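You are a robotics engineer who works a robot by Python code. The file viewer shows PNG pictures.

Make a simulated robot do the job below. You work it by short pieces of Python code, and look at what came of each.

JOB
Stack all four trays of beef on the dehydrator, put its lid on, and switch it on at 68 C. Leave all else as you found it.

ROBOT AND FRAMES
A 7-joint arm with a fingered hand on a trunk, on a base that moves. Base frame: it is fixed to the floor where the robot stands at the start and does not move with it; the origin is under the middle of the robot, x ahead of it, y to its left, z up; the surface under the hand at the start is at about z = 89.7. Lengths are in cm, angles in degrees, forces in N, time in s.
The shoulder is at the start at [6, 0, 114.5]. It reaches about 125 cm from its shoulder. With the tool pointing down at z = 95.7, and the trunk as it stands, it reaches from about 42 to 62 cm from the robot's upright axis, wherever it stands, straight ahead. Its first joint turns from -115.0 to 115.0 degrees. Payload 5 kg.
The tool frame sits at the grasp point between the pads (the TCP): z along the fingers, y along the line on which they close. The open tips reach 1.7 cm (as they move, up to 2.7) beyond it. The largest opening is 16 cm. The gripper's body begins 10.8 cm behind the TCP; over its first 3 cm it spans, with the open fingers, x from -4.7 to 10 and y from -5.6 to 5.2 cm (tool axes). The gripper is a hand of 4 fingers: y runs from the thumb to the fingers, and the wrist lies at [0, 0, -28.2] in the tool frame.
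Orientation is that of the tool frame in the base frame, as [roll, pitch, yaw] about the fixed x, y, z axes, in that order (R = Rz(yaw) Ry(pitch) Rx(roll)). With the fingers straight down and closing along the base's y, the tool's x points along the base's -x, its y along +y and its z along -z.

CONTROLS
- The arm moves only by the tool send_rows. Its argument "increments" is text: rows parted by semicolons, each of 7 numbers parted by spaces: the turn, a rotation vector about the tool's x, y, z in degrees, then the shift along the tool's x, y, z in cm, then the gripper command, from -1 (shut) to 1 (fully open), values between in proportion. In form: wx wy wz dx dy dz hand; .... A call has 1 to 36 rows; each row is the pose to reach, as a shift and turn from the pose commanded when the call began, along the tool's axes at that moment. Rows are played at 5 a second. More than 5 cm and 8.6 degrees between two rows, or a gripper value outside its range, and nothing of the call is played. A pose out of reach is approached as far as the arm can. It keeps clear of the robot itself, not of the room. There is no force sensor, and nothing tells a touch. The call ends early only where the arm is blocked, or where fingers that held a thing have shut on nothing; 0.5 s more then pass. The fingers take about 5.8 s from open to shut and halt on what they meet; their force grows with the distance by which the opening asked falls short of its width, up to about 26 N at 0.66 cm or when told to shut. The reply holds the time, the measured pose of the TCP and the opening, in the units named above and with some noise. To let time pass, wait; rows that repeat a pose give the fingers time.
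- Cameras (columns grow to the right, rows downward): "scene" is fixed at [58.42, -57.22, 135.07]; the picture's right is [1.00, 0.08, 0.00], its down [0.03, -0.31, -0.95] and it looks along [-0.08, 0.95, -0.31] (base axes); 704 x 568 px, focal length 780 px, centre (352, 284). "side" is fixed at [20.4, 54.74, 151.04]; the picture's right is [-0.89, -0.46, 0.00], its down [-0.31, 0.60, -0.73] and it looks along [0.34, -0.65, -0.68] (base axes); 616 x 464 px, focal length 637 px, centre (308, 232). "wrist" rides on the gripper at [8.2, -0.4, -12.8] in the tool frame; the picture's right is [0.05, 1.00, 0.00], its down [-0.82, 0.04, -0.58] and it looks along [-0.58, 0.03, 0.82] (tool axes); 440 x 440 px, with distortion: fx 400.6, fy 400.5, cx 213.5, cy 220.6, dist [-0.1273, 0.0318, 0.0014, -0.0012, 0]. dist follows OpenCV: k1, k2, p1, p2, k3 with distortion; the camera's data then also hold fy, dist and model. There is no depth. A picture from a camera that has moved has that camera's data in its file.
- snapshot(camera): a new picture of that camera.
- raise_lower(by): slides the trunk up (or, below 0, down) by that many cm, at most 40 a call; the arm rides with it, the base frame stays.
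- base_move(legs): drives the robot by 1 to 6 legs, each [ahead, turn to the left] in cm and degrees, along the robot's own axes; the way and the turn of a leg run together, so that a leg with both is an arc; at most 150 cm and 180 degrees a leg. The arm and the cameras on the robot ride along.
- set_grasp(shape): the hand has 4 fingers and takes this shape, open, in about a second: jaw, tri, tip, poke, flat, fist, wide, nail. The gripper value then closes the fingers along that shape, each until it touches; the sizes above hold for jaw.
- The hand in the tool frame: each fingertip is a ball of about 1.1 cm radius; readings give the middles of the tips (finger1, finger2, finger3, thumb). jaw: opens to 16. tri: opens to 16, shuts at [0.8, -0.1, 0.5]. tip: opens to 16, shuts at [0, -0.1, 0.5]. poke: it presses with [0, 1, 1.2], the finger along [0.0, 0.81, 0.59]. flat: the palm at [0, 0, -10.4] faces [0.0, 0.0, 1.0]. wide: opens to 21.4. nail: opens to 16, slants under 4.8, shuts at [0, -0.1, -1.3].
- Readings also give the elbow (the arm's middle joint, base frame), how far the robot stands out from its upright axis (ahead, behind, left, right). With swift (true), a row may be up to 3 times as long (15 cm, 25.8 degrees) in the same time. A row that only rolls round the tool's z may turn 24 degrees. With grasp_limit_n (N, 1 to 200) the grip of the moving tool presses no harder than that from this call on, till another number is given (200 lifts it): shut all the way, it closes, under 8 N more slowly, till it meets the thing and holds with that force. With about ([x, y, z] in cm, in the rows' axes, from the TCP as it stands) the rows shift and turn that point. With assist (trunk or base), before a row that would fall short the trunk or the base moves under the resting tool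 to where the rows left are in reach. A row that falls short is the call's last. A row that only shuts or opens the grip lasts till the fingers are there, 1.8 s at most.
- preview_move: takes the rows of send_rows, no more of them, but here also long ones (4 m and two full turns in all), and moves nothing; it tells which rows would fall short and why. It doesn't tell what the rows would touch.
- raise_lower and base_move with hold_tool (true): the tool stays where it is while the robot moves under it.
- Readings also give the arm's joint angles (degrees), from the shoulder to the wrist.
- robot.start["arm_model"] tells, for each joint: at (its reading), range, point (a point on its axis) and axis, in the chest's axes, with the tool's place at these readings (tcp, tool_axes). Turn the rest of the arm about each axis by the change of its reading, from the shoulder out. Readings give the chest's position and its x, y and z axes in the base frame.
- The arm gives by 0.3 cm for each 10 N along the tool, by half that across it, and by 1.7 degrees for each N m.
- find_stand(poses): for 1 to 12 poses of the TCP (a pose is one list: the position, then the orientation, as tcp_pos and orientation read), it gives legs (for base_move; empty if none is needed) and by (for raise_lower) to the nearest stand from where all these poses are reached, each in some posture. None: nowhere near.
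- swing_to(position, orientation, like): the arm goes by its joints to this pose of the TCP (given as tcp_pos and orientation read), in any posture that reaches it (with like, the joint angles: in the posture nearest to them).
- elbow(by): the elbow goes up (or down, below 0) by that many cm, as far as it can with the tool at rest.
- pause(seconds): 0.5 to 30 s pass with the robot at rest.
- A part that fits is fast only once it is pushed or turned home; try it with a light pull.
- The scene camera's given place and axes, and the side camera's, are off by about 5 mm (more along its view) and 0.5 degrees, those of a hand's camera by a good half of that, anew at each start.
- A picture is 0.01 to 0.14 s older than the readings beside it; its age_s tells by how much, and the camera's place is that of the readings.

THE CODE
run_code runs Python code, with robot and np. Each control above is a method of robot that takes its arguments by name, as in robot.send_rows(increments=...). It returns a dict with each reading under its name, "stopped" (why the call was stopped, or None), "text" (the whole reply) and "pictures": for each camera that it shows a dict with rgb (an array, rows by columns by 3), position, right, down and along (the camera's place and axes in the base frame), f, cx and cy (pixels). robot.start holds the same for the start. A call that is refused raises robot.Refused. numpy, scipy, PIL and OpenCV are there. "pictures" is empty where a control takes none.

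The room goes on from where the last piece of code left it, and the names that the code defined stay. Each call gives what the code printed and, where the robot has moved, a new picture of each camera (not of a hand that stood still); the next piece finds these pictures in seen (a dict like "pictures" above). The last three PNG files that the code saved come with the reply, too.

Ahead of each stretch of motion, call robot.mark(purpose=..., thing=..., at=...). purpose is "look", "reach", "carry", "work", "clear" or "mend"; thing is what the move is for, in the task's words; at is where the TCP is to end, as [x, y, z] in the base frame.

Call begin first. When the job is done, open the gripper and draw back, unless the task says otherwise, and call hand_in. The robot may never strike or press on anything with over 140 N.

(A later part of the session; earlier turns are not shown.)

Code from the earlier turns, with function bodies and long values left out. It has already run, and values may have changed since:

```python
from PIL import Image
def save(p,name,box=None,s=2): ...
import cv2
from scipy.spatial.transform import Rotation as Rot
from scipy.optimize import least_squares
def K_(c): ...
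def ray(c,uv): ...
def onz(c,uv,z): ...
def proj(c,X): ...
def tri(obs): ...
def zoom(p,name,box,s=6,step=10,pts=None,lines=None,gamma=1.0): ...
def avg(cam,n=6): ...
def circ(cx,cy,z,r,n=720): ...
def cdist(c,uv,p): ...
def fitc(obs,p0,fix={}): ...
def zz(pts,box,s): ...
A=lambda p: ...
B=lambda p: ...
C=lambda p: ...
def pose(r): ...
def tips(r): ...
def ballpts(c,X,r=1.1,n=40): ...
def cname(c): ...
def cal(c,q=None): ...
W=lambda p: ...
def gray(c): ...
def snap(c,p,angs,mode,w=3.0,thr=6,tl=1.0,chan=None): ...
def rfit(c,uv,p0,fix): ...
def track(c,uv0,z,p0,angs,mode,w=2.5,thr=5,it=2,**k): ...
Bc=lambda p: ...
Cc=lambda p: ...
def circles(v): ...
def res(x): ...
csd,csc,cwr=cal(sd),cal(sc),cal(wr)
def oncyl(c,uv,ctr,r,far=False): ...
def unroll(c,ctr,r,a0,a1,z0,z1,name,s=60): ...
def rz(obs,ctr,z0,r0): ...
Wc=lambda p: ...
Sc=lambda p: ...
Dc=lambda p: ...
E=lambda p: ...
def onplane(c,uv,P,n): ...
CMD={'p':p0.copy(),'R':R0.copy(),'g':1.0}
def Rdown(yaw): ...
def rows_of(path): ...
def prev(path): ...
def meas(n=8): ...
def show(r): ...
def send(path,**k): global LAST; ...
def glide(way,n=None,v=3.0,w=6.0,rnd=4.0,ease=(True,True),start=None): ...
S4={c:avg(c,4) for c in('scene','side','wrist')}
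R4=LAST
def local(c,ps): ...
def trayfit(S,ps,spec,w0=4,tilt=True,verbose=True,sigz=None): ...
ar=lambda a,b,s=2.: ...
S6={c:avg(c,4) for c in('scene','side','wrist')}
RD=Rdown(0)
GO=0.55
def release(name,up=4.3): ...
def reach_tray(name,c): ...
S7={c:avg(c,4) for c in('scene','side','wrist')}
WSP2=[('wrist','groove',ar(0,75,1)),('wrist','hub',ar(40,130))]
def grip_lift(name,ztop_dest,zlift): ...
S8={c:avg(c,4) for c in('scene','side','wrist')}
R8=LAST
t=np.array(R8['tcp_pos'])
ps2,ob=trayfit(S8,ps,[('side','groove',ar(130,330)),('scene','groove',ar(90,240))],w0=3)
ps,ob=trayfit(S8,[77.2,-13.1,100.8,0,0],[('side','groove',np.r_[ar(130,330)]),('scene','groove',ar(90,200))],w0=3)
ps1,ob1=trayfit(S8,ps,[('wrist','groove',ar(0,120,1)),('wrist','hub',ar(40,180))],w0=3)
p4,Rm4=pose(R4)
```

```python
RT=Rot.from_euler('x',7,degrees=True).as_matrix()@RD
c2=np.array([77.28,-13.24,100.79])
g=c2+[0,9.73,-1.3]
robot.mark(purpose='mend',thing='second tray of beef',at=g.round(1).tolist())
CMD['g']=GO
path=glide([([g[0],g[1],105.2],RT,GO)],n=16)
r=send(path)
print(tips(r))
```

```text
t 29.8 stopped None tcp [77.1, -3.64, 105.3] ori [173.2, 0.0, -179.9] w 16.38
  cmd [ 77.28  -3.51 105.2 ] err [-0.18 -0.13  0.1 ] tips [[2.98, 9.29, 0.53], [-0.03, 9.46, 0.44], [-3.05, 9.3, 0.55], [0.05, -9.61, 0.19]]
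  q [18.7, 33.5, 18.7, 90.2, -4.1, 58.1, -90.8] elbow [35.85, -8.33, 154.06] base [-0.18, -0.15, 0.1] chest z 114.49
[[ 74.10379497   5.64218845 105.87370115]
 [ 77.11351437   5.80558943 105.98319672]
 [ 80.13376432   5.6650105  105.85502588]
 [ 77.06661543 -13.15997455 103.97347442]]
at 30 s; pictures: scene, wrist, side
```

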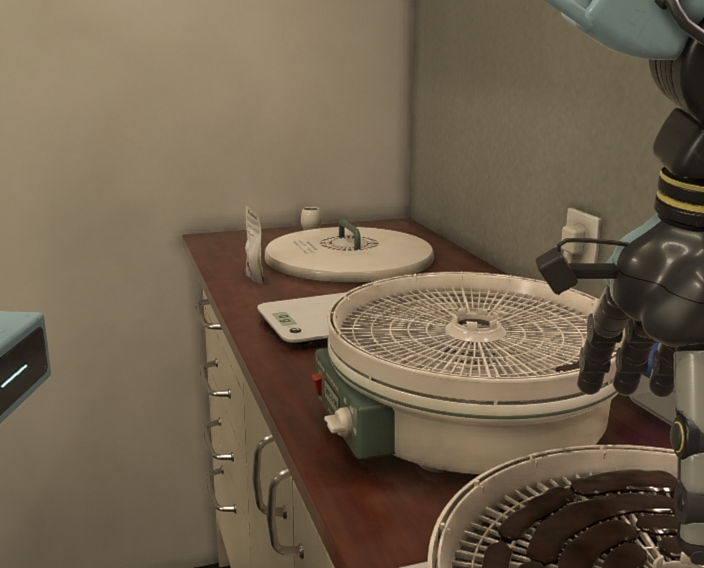

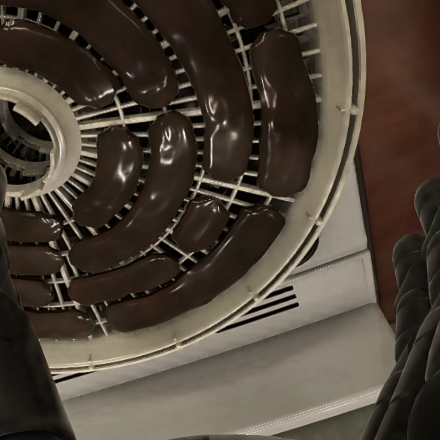

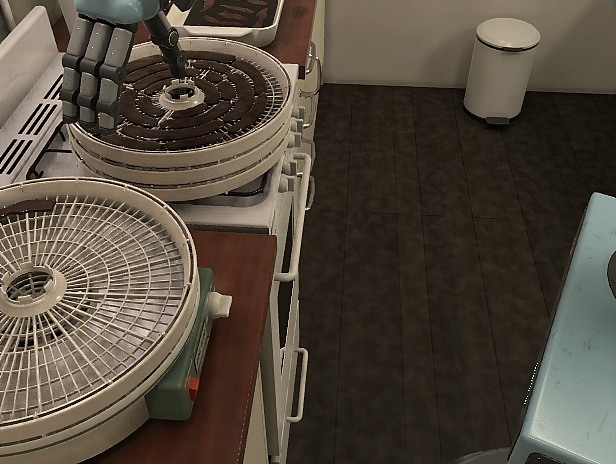

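```python
KEY='fingertips at the last pose, as now bent (base frame)'
def sync(n=10):
    rng=np.random.default_rng(1);D=[]
    for i in range(n):
        w=rng.uniform(-60,60,3);d=rng.uniform(-25,25,3)
        t=robot.preview_move(increments=' '.join('%.3f'%x for x in(*w,*d,CMD['g'])))
        if KEY in t: D.append((Rot.from_rotvec(np.radians(w)).as_matrix(),d,np.array(t[KEY])))
    ft0=np.array(LAST['fingertips'])
    def rs(x):
        R=CMD['R']@Rot.from_rotvec(x[3:6]).as_matrix();ft=x[6:].reshape(4,3)
        return np.concatenate([(x[:3]+(d+ft@Rw.T)@R.T-T).ravel() for Rw,d,T in D]+[.3*(ft-ft0).ravel()])
    s=least_squares(rs,np.r_[CMD['p'],0,0,0,ft0.ravel()])
    print('sync',len(D),(s.x[:3]-CMD['p']).round(2),np.degrees(s.x[3:6]).round(2),'rms',np.sqrt(np.mean(s.fun**2)).round(3))
    if len(D)>=4 and np.sqrt(np.mean(s.fun**2))<.1:
        CMD['p']=s.x[:3].copy();CMD['R']=CMD['R']@Rot.from_rotvec(s.x[3:6]).as_matrix()
    return s.x[6:].reshape(4,3).round(2)
print(sync())
r=send(glide([(g,RT,GO)],n=6));print(tips(r))
if abs(r['tcp_pos'][2]-g[2])<.25:
    r=send([(g,RT,0.3)]*3+[(g,RT,0.15)]*2,grasp_limit_n=200);print(tips(r))
S9={c:avg(c,3) for c in('scene','side','wrist')};R9=LAST
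print(trayfit(S9,[*c2,0,0],[('side','groove',np.r_[ar(130,330)]),('scene','groove',ar(90,200))],w0=3)[0])
zoom(S9['side'],'a.png',(40,0,320,220),5)
```

```text
sync 10 [-0.08 -0.14  0.03] [-0.01  0.02 -0.04] rms 0.027
[[ 2.99  9.32  0.51]
 [-0.01  9.39  0.49]
 [-3.02  9.31  0.49]
 [-0.   -9.58  0.21]]
t 31.5 stopped None tcp [77.15, -3.62, 99.33] ori [173.2, 0.0, -179.9] w 16.38
  cmd [77.28 -3.51 99.49] err [-0.13 -0.11 -0.16] tips [[2.98, 9.29, 0.53], [-0.03, 9.46, 0.44], [-3.05, 9.3, 0.55], [0.05, -9.61, 0.19]]
  q [18.2, 36.9, 18.2, 92.5, -5.1, 52.6, -90.4] elbow [38.05, -9.16, 152.13] base [-0.18, -0.15, 0.1] chest z 114.49
[[ 74.15379497   5.66218845  99.90370115]
 [ 77.16351437   5.82558943 100.01319672]
 [ 80.18376432   5.6850105   99.88502588]
 [ 77.11661543 -13.13997455  98.00347442]]
t 33.2 stopped None tcp [77.16, -3.61, 99.33] ori [172.9, -0.2, -179.8] w 14.89
  cmd [77.28 -3.51 99.49] err [-0.12 -0.1  -0.16] tips [[2.95, 8.09, 0.77], [-0.01, 8.54, 0.58], [-2.96, 8.12, 0.68], [0.02, -8.42, 0.62]]
  q [18.4, 37.0, 18.3, 92.5, -4.9, 52.6, -90.6] elbow [38.01, -9.39, 151.89] base [-0.18, -0.15, 0.1] chest z 114.49
[[ 74.18250413   4.50279454  99.57613634]
 [ 77.14184358   4.93619229  99.80996626]
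 [ 80.09269173   4.54207101  99.64852394]
 [ 77.16311828 -11.88884155  97.67410967]]
   [('side', 'groove', 75, 0.3), ('scene', 'groove', 42, 0.33)]
[ 77.215 -13.076 101.119  -0.769  -0.938]
at 33 s; pictures: scene, wrist, side, a.png
```

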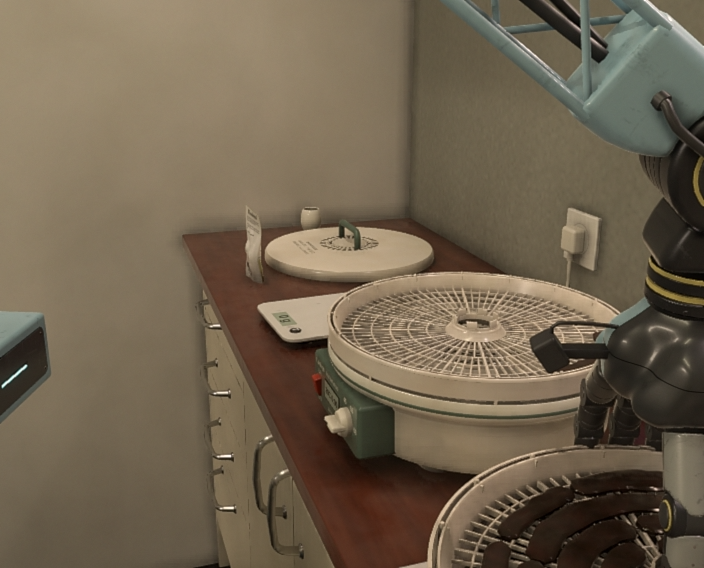

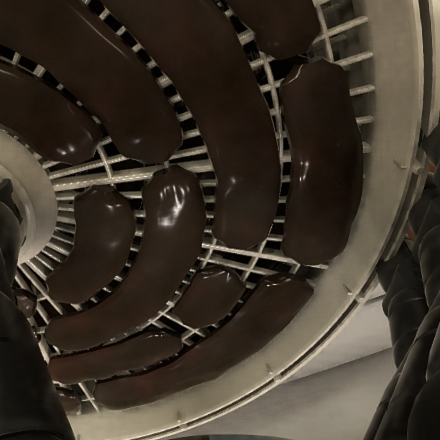

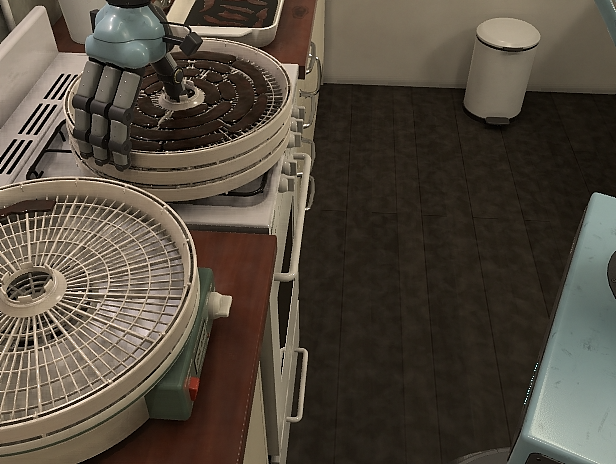

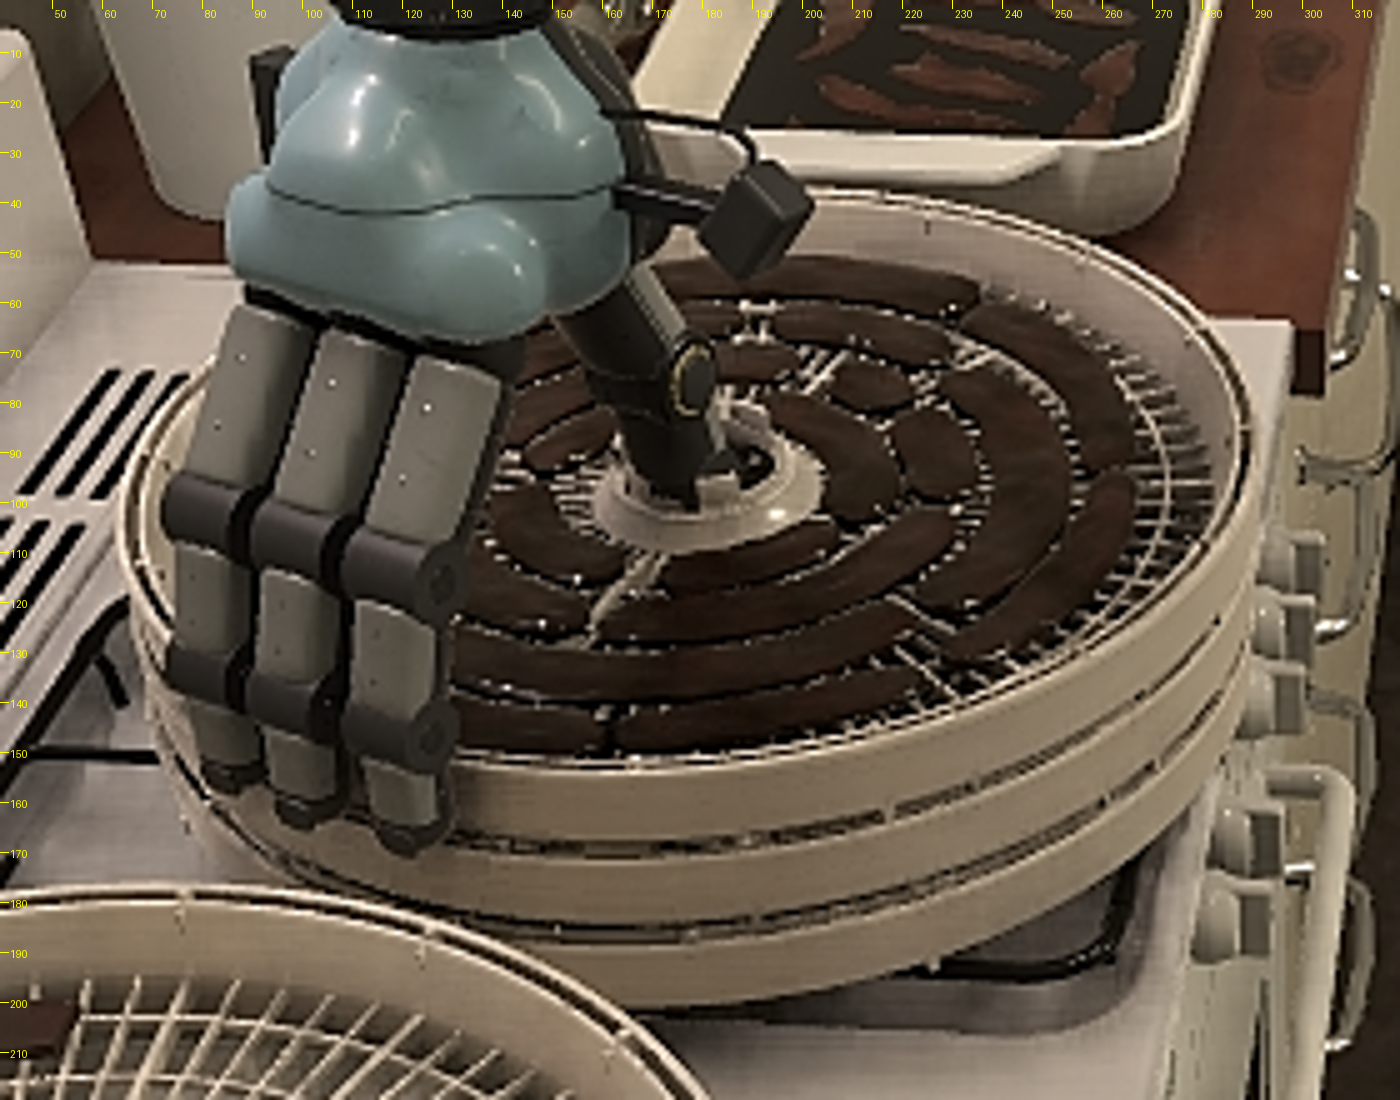

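```python
GS=0.15
robot.mark(purpose='carry',thing='second tray of beef',at=[66.2,37.9,104.5])
r=send(glide([(g+[0,0,2.0],RT,GS)],n=7));print(tips(r))
S10={c:avg(c,3) for c in('scene','side','wrist')};R10=LAST
for S,Rr in((S9,R9),(S10,R10)):
    t=np.array(Rr['tcp_pos']);ps,_=trayfit(S,np.r_[t+[0.1,-9.55,1.45],0,0],[('wrist','groove',ar(0,65,1)),('wrist','groove',ar(75,100,1)),('wrist','hub',ar(40,130))],w0=3);print(ps,ps[:3]-t)
zoom(S10['side'],'a.png',(40,0,320,220),5)
```

```text
t 34.8 stopped None tcp [77.27, -3.51, 101.43] ori [172.5, 0.0, -179.9] w 14.84
  cmd [ 77.28  -3.51 101.49] err [-0.01  0.   -0.06] tips [[2.95, 8.09, 0.77], [-0.03, 8.5, 0.68], [-3.01, 8.02, 0.7], [-0.03, -8.25, 0.62]]
  q [18.8, 35.9, 18.8, 91.7, -4.3, 54.6, -90.9] elbow [37.35, -9.28, 152.53] base [-0.18, -0.15, 0.1] chest z 114.49
[[ 74.30583017   4.60613301 101.72254435]
 [ 77.28513667   5.00607852 101.86529013]
 [ 80.26595817   4.53799731 101.78280866]
 [ 77.31413449 -11.60842917  99.7384631 ]]
   [('wrist', 'groove', 41, 0.08), ('wrist', 'groove', 21, 0.07), ('wrist', 'hub', 33, 0.14)]
[ 77.294 -13.185 100.686   0.185  -0.125] [ 0.134 -9.575  1.356]
   [('wrist', 'groove', 49, 0.06), ('wrist', 'groove', 12, 0.68), ('wrist', 'hub', 15, 0.83)]
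[ 77.949 -13.29  102.615   2.67    3.076] [ 0.679 -9.78   1.185]
at 35 s; pictures: scene, wrist, side, a.png
```

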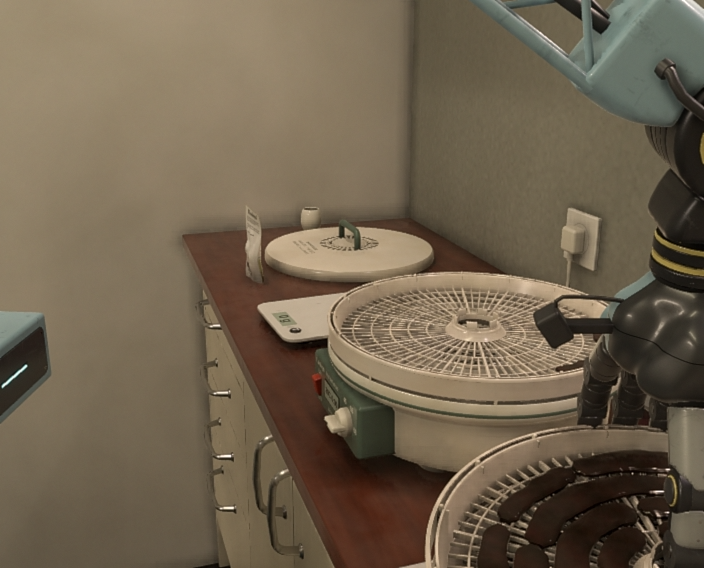

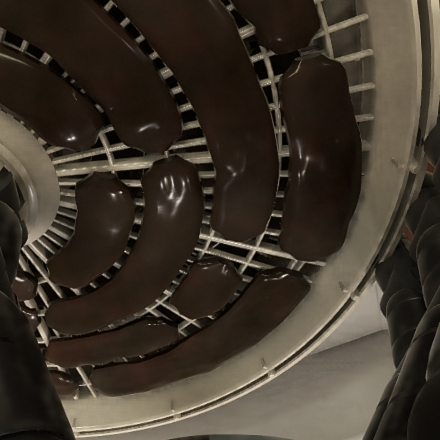

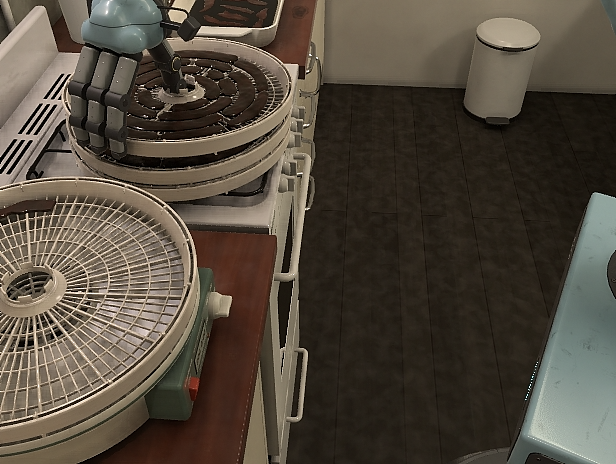

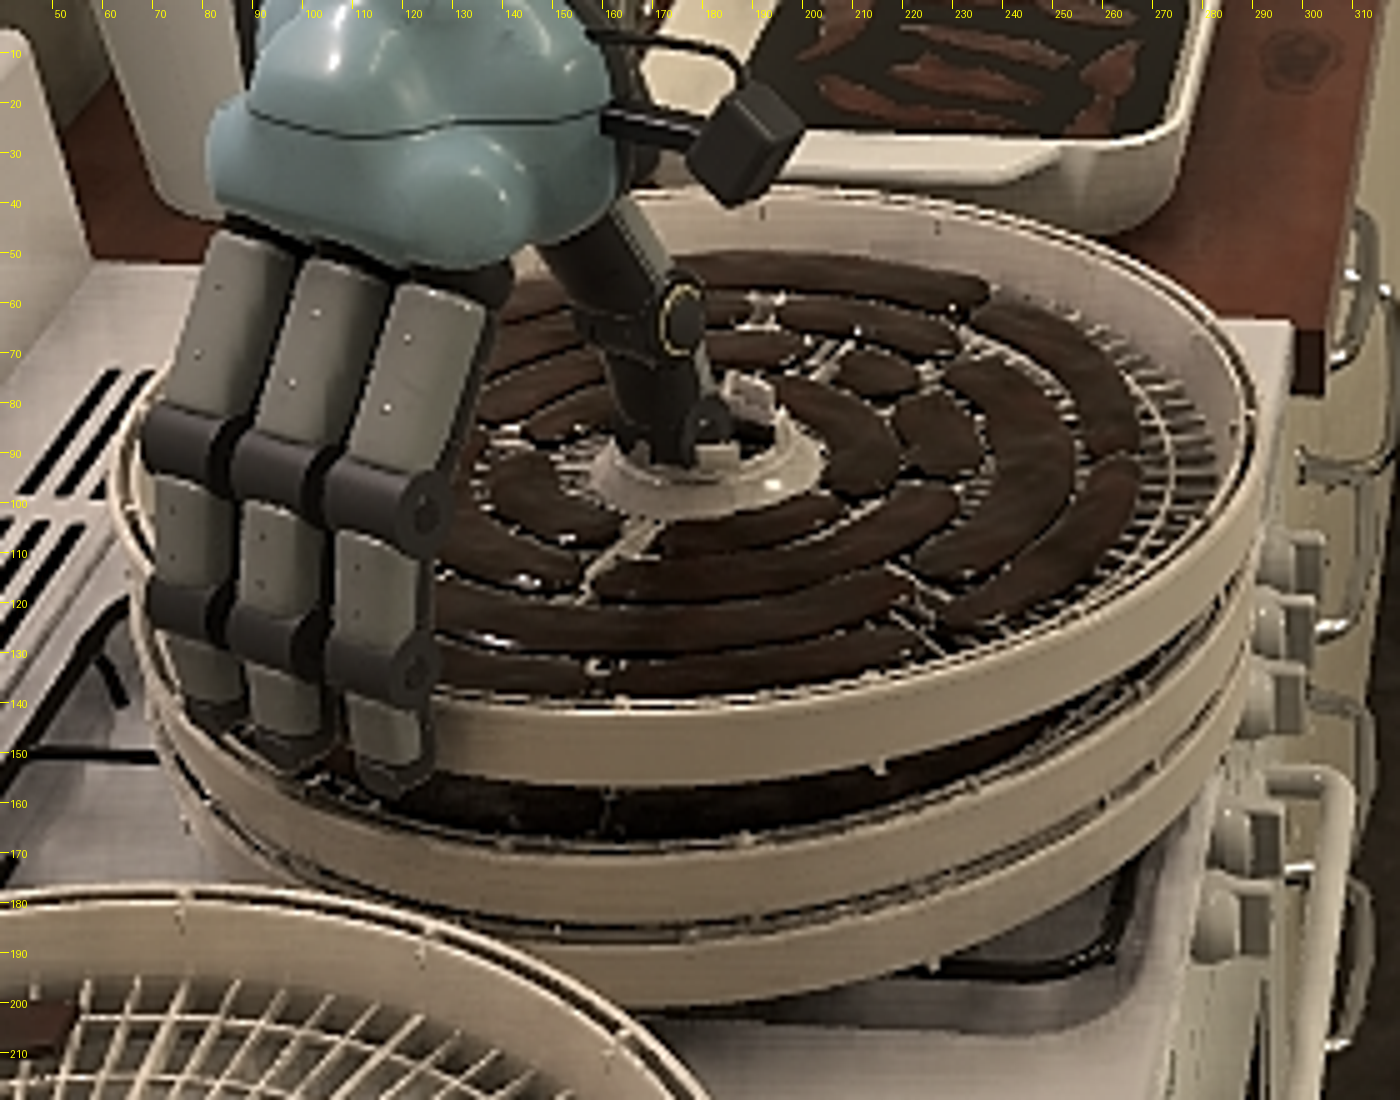

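```python
PSP=[('side','groove',np.r_[ar(130,290),ar(10,60)]),('scene','groove',ar(90,200)),('wrist','groove',ar(0,65,1.5)),('wrist','hub',ar(40,130,3))]
ps,ob=trayfit(S10,[77.25,-13.3,101.75,3.4,0],PSP,w0=3);print(ps)
CMD['g']=-1;p=CMD['p'].copy()
r=send([(p,RT,-1)]*3+glide([(p+[0,0,0.7],RT,-1)],n=4));print(tips(r))
S11={c:avg(c,3) for c in('scene','side','wrist')};R11=LAST
for guess in ([77.25,-13.3,102.1,4.6,0],[77.25,-13.3,102.45,3.4,0]):
    ps,ob=trayfit(S11,guess,PSP,w0=3);print(ps)
zoom(S11['side'],'a.png',(40,0,320,220),5)
```

```text
[('side', 'groove', 68, 0.2), ('scene', 'groove', 46, 0.24), ('wrist', 'groove', 40, 0.05), ('wrist', 'hub', 26, 0.13)]
[ 77.079 -13.145 101.803   3.305   0.222]
t 36.5 stopped None tcp [77.24, -3.54, 102.24] ori [172.8, -0.2, -179.9] w 14.78
  cmd [ 77.28  -3.51 102.19] err [-0.04 -0.03  0.05] tips [[3.01, 7.95, 0.68], [-0.03, 8.4, 0.7], [-2.87, 7.92, 0.73], [-0.02, -8.3, 0.59]]
  q [18.7, 35.4, 18.8, 91.3, -4.4, 55.3, -90.8] elbow [36.85, -9.17, 152.68] base [-0.18, -0.15, 0.1] chest z 114.49
[[ 74.21723138   4.42727489 102.57226611]
 [ 77.25655226   4.88153847 102.59821197]
 [ 80.09704133   4.41404028 102.49837567]
 [ 77.26856834 -11.70056798 100.61432658]]
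   [('side', 'groove', 62, 0.28), ('scene', 'groove', 46, 0.34), ('wrist', 'groove', 40, 0.05), ('wrist', 'hub', 24, 1.14)]
[ 77.039 -13.224 102.202   4.518   0.303]
   [('side', 'groove', 64, 0.42), ('scene', 'groove', 46, 0.25), ('wrist', 'groove', 40, 0.44), ('wrist', 'hub', 26, 0.2)]
[ 77.086 -13.203 102.387   3.632   0.632]
at 37 s; pictures: scene, wrist, side, a.png
```

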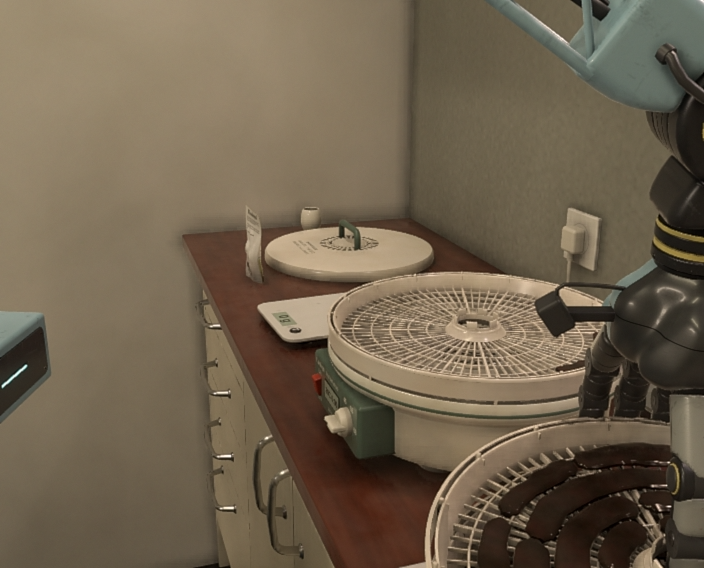

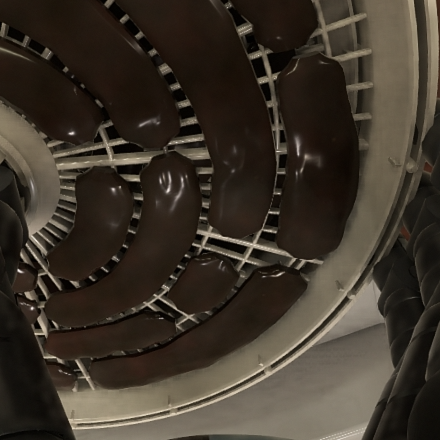

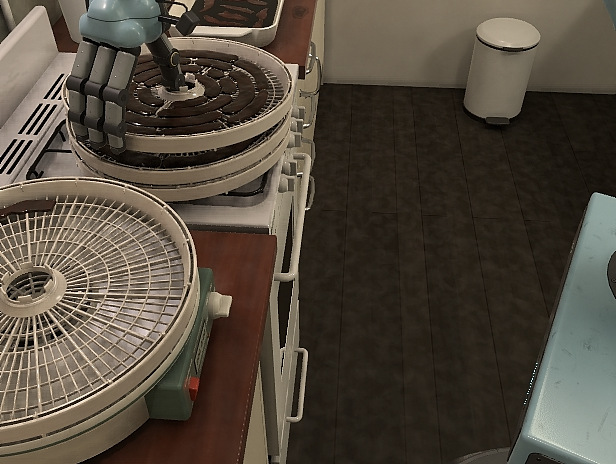

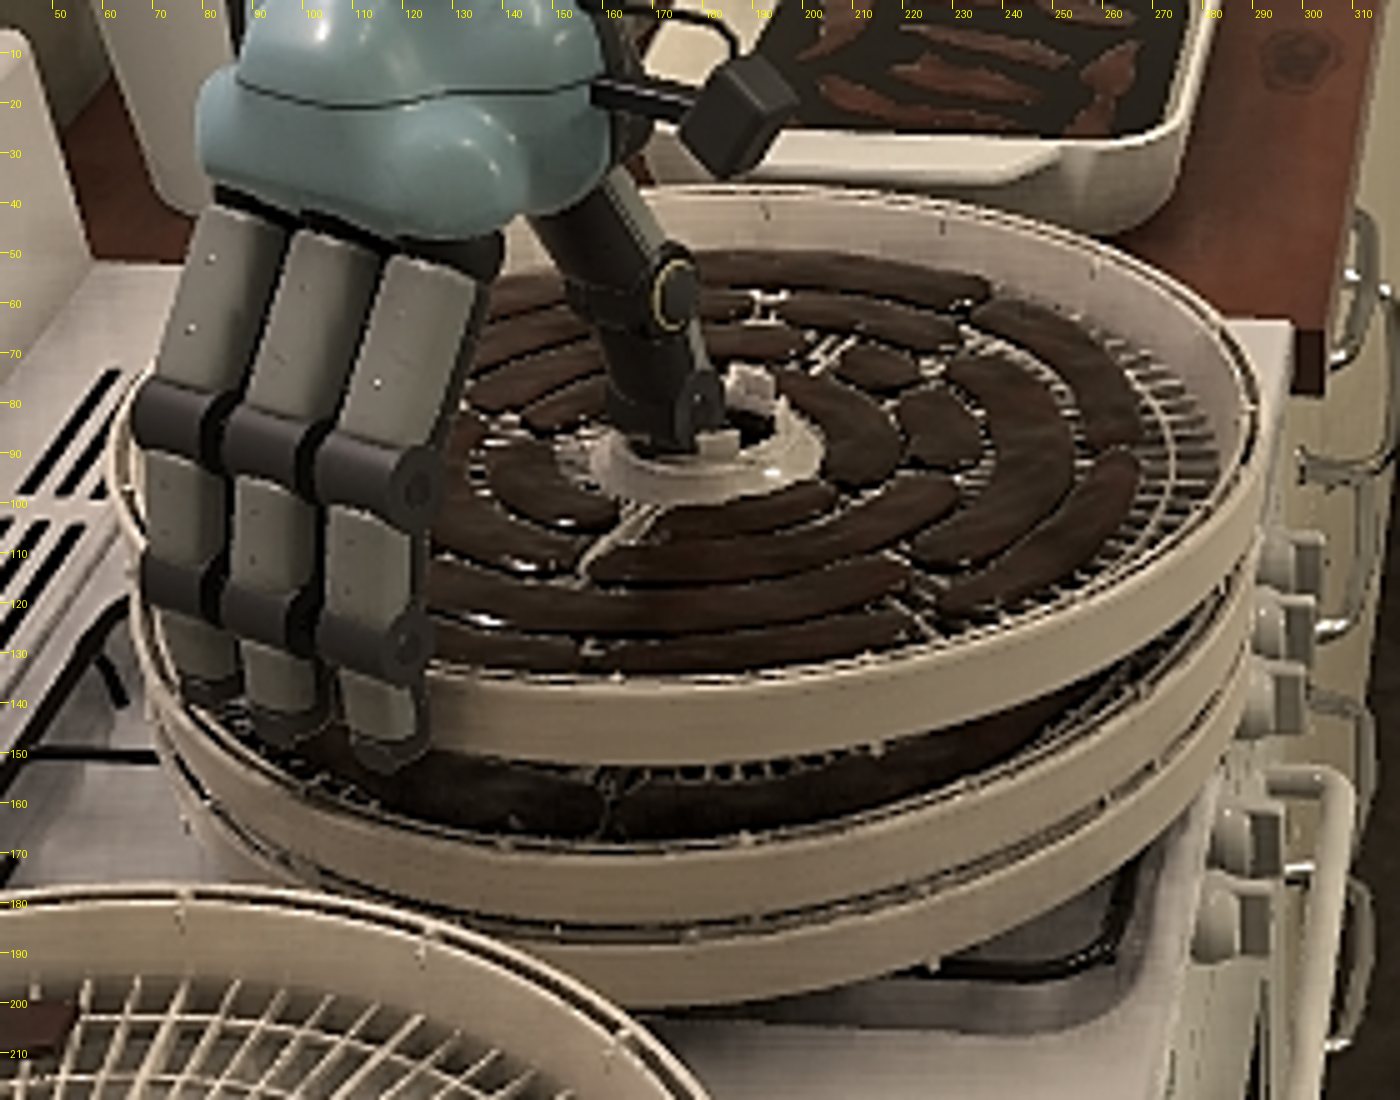

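```python
print(sync())
robot.mark(purpose='mend',thing='second tray of beef',at=[77.3,-3.3,100.1])
piv=np.array([77.1,-30.0,98.05]);p=CMD['p'].copy();Rc=CMD['R'].copy()
Rr=Rot.from_euler('x',-4.5,degrees=True).as_matrix()
pe=piv+Rr@(p-piv);print(pe)
r=send(glide([(pe,Rr@Rc,-1)],n=6));print(tips(r))
S12={c:avg(c,3) for c in('scene','side','wrist')};R12=LAST
ps,ob=trayfit(S12,[77.1,-13.0,100.79,0,0],PSP,w0=3);print(ps)
print(sync())
```

```text
sync 10 [-0.02  0.    0.01] [-0.02 -0.01 -0.  ] rms 0.027
[[ 3.01  8.    0.72]
 [-0.01  8.41  0.72]
 [-3.02  7.89  0.82]
 [-0.01 -8.42  0.62]]
[ 77.25792633  -3.26409607 100.10411249]
t 37.9 stopped None tcp [77.36, -3.24, 100.25] ori [177.4, 0.2, -179.9] w 14.78
  cmd [ 77.26  -3.26 100.1 ] err [0.1  0.02 0.15] tips [[3.01, 7.95, 0.68], [-0.03, 8.4, 0.7], [-2.87, 7.92, 0.73], [-0.02, -8.3, 0.59]]
  q [15.0, 35.9, 16.2, 92.6, -8.6, 52.8, -86.6] elbow [38.02, -7.66, 152.33] base [-0.18, -0.15, 0.1] chest z 114.49
[[ 74.33722035   4.72739925  99.92083085]
 [ 77.37640951   5.18314835  99.93187636]
 [ 80.21740302   4.70996111  99.89004677]
 [ 77.39779608 -11.50463819  99.28417026]]
   [('side', 'groove', 77, 0.17), ('scene', 'groove', 43, 0.38), ('wrist', 'groove', 40, 0.09), ('wrist', 'hub', 28, 0.29)]
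[ 76.961 -12.89  100.759  -0.065   0.148]
sync 10 [-0.01 -0.   -0.03] [-0.01 -0.    0.04] rms 0.027
[[ 2.98  8.01  0.69]
 [-0.01  8.4   0.69]
 [-3.01  7.9   0.8 ]
 [-0.02 -8.39  0.58]]
at 38 s; pictures: scene, wrist, side
```

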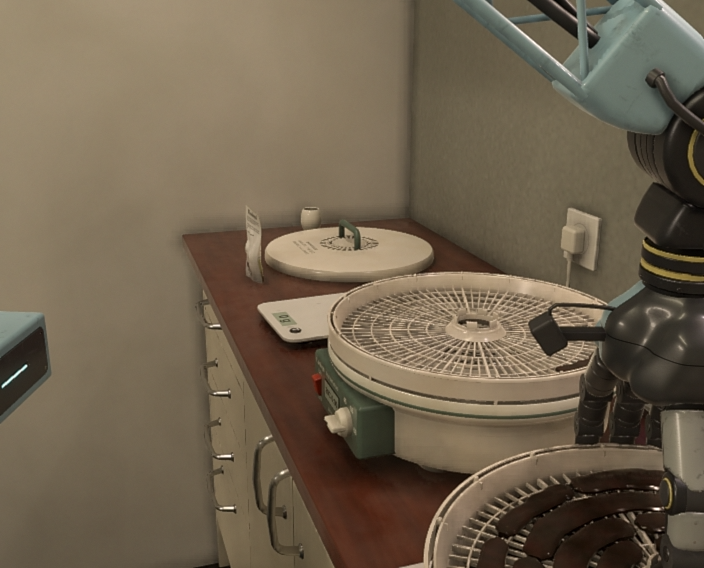

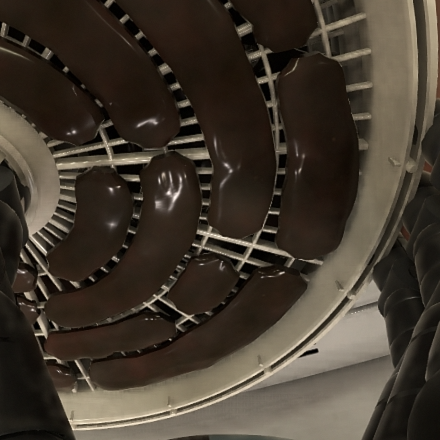

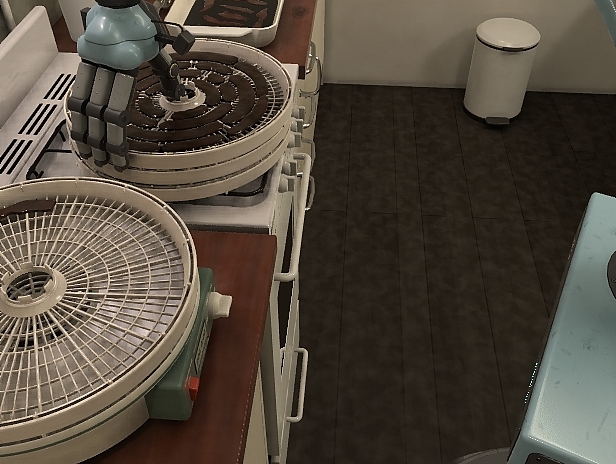

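```python
def shift(a,b,box):
    A=(gray(a)[box[1]:box[3],box[0]:box[2]]).astype(np.float32);B=(gray(b)[box[1]:box[3],box[0]:box[2]]).astype(np.float32)
    M=np.eye(2,3,dtype=np.float32)
    try: cc,M=cv2.findTransformECC(np.sqrt(A),np.sqrt(B),M,cv2.MOTION_TRANSLATION,(3,200,1e-6),None,3)
    except Exception as e: return None
    return M[:,2].round(2).tolist()
BX={'thumb':(20,385,85,425),'thumb2':(0,200,35,260),'f3mid':(360,340,410,430),'tray':(100,100,300,300)}
def rep(tag,ref):
    a=avg('wrist',3);s=avg('side',3)
    print(tag,{k:np.round(shift(ref['wrist'],a,b) or [99,99],2).tolist() for k,b in BX.items()},'side j2',np.round(shift(ref['side'],s,(76,100,122,125)) or [99,99],2),'j3',np.round(shift(ref['side'],s,(78,128,124,150)) or [99,99],2))
    return {'wrist':a,'side':s}
p=CMD['p'].copy();Rc=CMD['R'].copy()
r=send([(p,Rc,0.47)]);E0=rep('loose',S12)
r=send([(p,Rc,-1)]);E1=rep('shut',S12)
r=robot.pause(seconds=1.0);print(r['grip_width'],r['fingertips'],r['tcp_pos'],r['orientation']);E2=rep('+1',S12)
r=robot.pause(seconds=1.0);print(r['grip_width'],r['fingertips'],r['tcp_pos'],r['orientation']);E3=rep('+2',S12)
LAST=r;print(sync())
im=np.concatenate([S12['wrist']['rgb'],E1['wrist']['rgb'],E3['wrist']['rgb']],1);Image.fromarray((255*(im/255.)**.5).astype(np.uint8)).save('a.png')
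```

```text
t 39.2 stopped None tcp [77.32, -3.31, 100.09] ori [177.9, 0.3, -179.9] w 15.77
  cmd [ 77.25  -3.27 100.08] err [ 0.07 -0.04  0.01] tips [[3.0, 8.52, 0.65], [-0.08, 8.91, 0.72], [-2.93, 8.31, 0.7], [0.09, -9.02, 0.7]]
  q [14.7, 35.9, 16.0, 92.6, -8.9, 52.8, -86.3] elbow [37.83, -7.38, 152.39] base [-0.18, -0.15, 0.1] chest z 114.49
loose {'thumb': [7.15, -2.02], 'thumb2': [0.02, -3.82], 'f3mid': [-1.75, -1.08], 'tray': [1.53, -0.78]} side j2 [ 0.05 -0.05] j3 [-0.87  0.35]
t 40.6 stopped None tcp [77.32, -3.3, 100.08] ori [177.9, 0.3, -179.9] w 15.11
  cmd [ 77.25  -3.27 100.08] err [ 0.07 -0.03  0.  ] tips [[3.0, 7.83, 0.69], [0.0, 8.45, 0.81], [-2.97, 7.78, 0.75], [0.05, -8.58, 0.66]]
  q [14.7, 35.9, 16.0, 92.6, -8.9, 52.8, -86.4] elbow [37.83, -7.38, 152.39] base [-0.18, -0.15, 0.1] chest z 114.49
shut {'thumb': [2.81, -2.63], 'thumb2': [0.74, -0.19], 'f3mid': [2.92, -0.11], 'tray': [-0.97, -0.64]} side j2 [-0.1 -0. ] j3 [-0.18 -0.02]
15.11 [[3.0, 7.83, 0.69], [0.0, 8.36, 0.95], [-2.97, 7.78, 0.75], [0.03, -8.59, 0.58]] [77.32, -3.29, 100.08] [177.9, 0.3, -179.9]
+1 {'thumb': [2.24, -2.47], 'thumb2': [0.33, -0.35], 'f3mid': [2.7, -0.03], 'tray': [-1.26, -0.68]} side j2 [-0.13  0.03] j3 [-0.23  0.04]
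15.12 [[3.0, 7.83, 0.69], [0.0, 8.36, 0.95], [-2.97, 7.78, 0.75], [0.03, -8.59, 0.58]] [77.32, -3.28, 100.09] [177.9, 0.3, -179.9]
+2 {'thumb': [2.23, -2.51], 'thumb2': [0.27, -0.41], 'f3mid': [2.8, 0.02], 'tray': [-1.45, -0.75]} side j2 [-0.16  0.09] j3 [-0.21  0.09]
sync 10 [ 0.01 -0.    0.02] [-0.03  0.01 -0.03] rms 0.026
[[ 2.99  7.91  0.7 ]
 [ 0.01  8.41  0.91]
 [-3.01  7.79  0.71]
 [-0.   -8.6   0.6 ]]
at 43 s; pictures: scene, wrist, side, a.png
```

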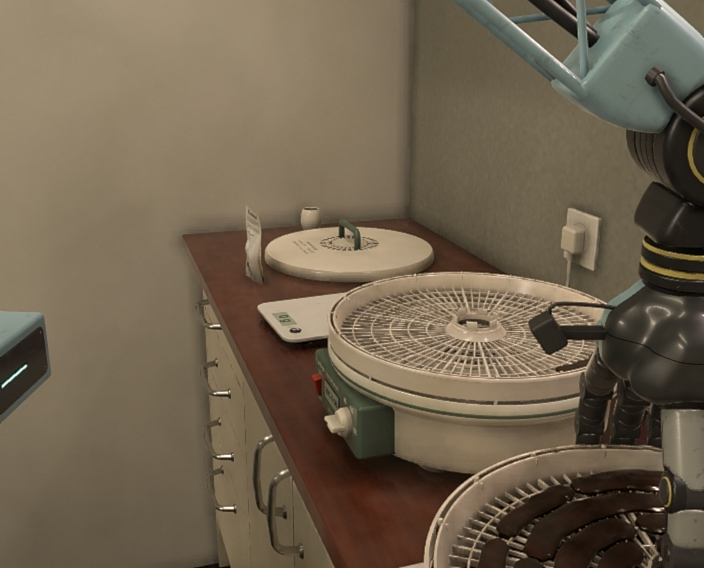

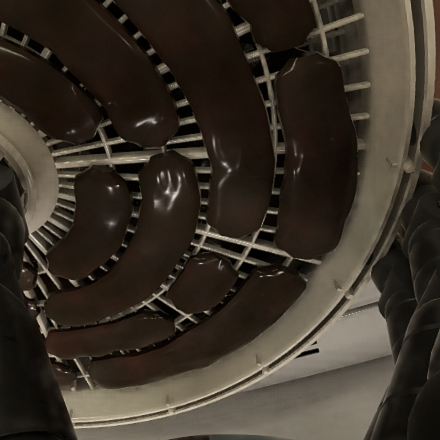

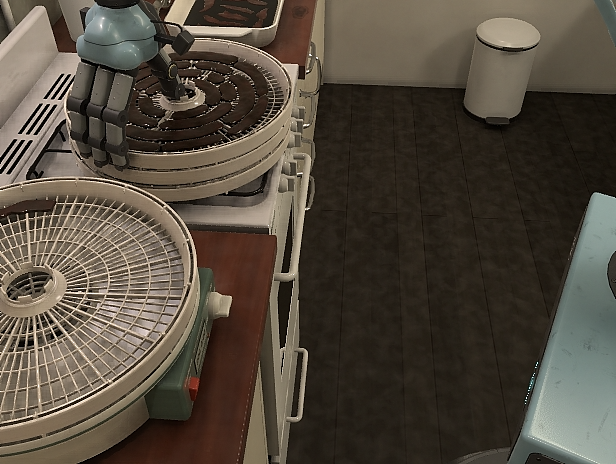

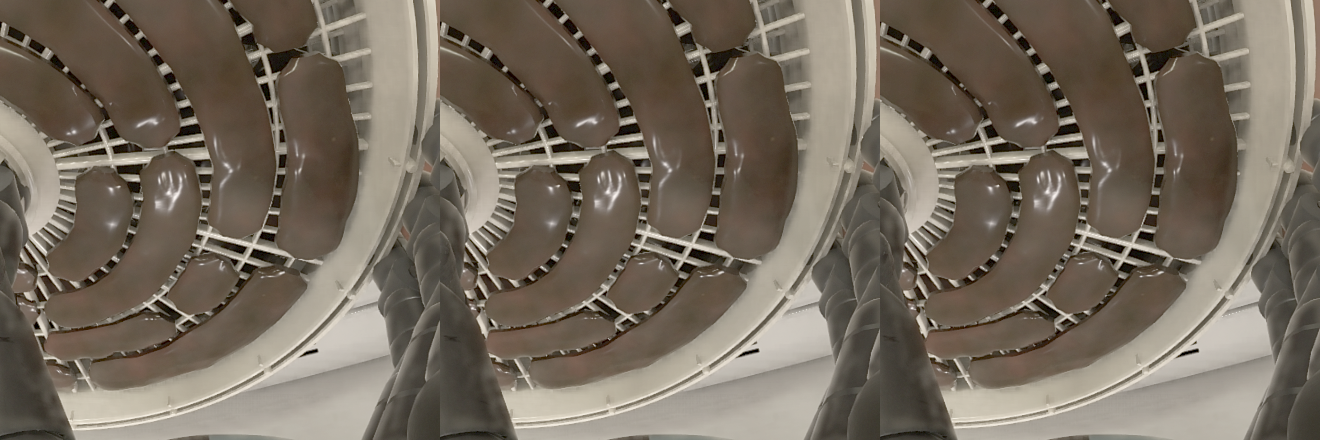

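```python
robot.mark(purpose='carry',thing='second tray of beef',at=[66.2,37.9,105.1])
p=CMD['p'].copy();Rc=CMD['R'].copy()
r=send(glide([(p+[0,0,1.0],Rc,-1)],n=5));print(tips(r))
E4=rep('lift',E3)
S13={c:avg(c,3) for c in('scene','side','wrist')};R13=LAST
for guess in ([76.96,-12.95,101.25,1.7,0],[76.96,-12.95,101.75,0.2,0]):
    ps,ob=trayfit(S13,guess,PSP,w0=3);print(ps)
zoom(S13['side'],'a.png',(40,0,320,220),5)
```

```text
t 43.9 stopped None tcp [77.26, -3.22, 100.88] ori [177.0, 0.2, -179.9] w 15.13
  cmd [ 77.27  -3.27 101.09] err [-0.01  0.05 -0.21] tips [[2.98, 7.74, 0.72], [0.02, 8.33, 0.84], [-3.01, 7.66, 0.73], [0.01, -8.74, 0.57]]
  q [15.4, 35.5, 16.5, 92.3, -8.1, 53.5, -87.1] elbow [37.55, -7.54, 152.65] base [-0.18, -0.15, 0.1] chest z 114.49
[[ 74.26756243   4.54186352 100.55566681]
 [ 77.22681111   5.14250104 100.47704235]
 [ 80.25770481   4.47295118 100.56240272]
 [ 77.26876489 -11.91818859  99.85333626]]
lift {'thumb': [-1.37, -4.08], 'thumb2': [0.2, -3.66], 'f3mid': [0.46, -2.34], 'tray': [-0.79, -1.87]} side j2 [-0.93 -6.41] j3 [-0.91 -5.99]
   [('side', 'groove', 68, 0.21), ('scene', 'groove', 42, 0.28), ('wrist', 'groove', 40, 0.04), ('wrist', 'hub', 26, 0.15)]
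[ 77.    -13.163 101.265   1.575   0.063]
   [('side', 'groove', 75, 0.37), ('scene', 'groove', 45, 0.22), ('wrist', 'groove', 40, 0.19), ('wrist', 'hub', 29, 0.11)]
[ 76.99  -13.148 101.31    1.302   0.074]
at 44 s; pictures: scene, wrist, side, a.png
```

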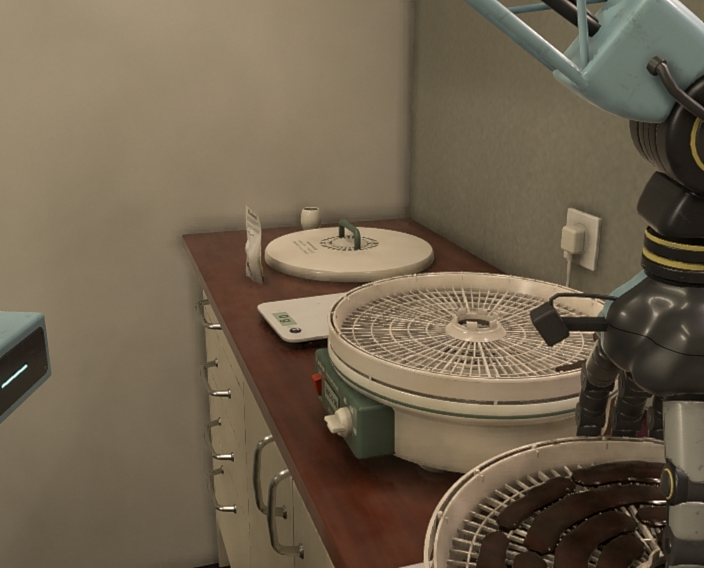

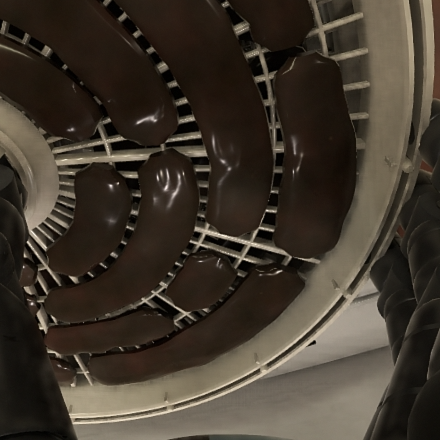

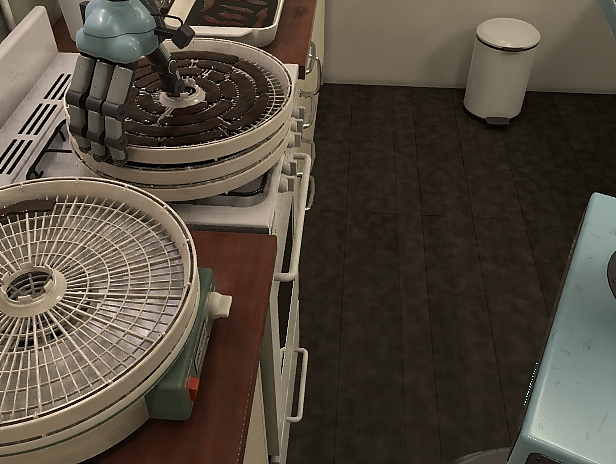

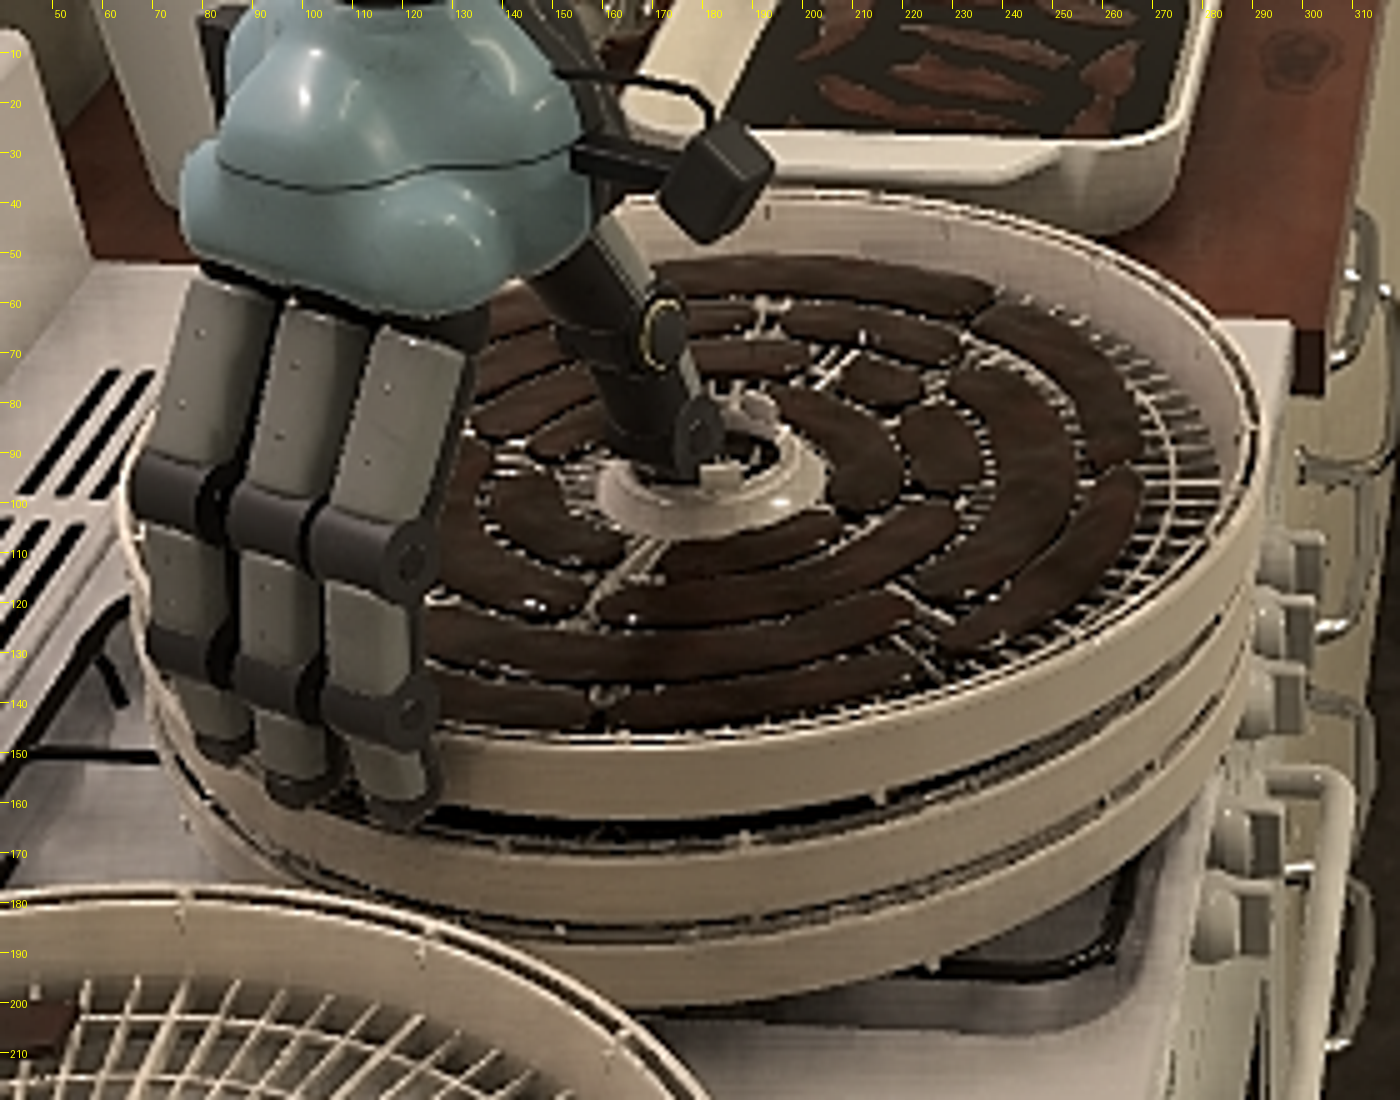

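```python
p=CMD['p'].copy();Rc=CMD['R'].copy()
r=send(glide([(p+[0,0,1.0],Rc,-1)],n=5));print(tips(r))
E5=rep('lift',E4)
S14={c:avg(c,3) for c in('scene','side','wrist')};R14=LAST
for guess in ([77,-13.15,101.75,3.2,0],[77,-13.15,102.2,1.8,0]):
    ps,ob=trayfit(S14,guess,PSP,w0=3);print(ps)
zoom(S14['side'],'a.png',(40,0,320,220),5)
```

```text
t 45.2 stopped None tcp [77.23, -3.24, 102.09] ori [177.4, 0.2, -179.9] w 15.17
  cmd [ 77.27  -3.27 102.09] err [-0.04  0.03 -0.  ] tips [[2.98, 7.74, 0.72], [0.04, 8.22, 0.87], [-3.04, 7.6, 0.7], [0.01, -8.74, 0.57]]
  q [15.3, 34.8, 16.5, 91.8, -8.2, 54.6, -86.9] elbow [37.3, -7.27, 153.34] base [-0.18, -0.15, 0.1] chest z 114.49
[[ 74.23775583   4.51948293 101.71145082]
 [ 77.17733172   5.01092453 101.59364276]
 [ 80.25790809   4.38922674 101.74609305]
 [ 77.23856498 -11.94514419 101.12408524]]
lift {'thumb': [-0.83, -2.04], 'thumb2': [-0.31, 0.6], 'f3mid': [-0.83, -0.38], 'tray': [-1.49, -4.29]} side j2 [-2.09 -7.82] j3 [-1.71 -7.45]
   [('side', 'groove', 55, 0.35), ('scene', 'groove', 47, 0.19), ('wrist', 'groove', 41, 0.1), ('wrist', 'hub', 26, 0.14)]
[ 76.982 -13.105 101.81    3.174   0.16 ]
   [('side', 'groove', 56, 0.39), ('scene', 'groove', 47, 0.21), ('wrist', 'groove', 40, 0.13), ('wrist', 'hub', 27, 0.11)]
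[ 76.983 -13.106 101.812   3.171   0.166]
at 45 s; pictures: scene, wrist, side, a.png
```

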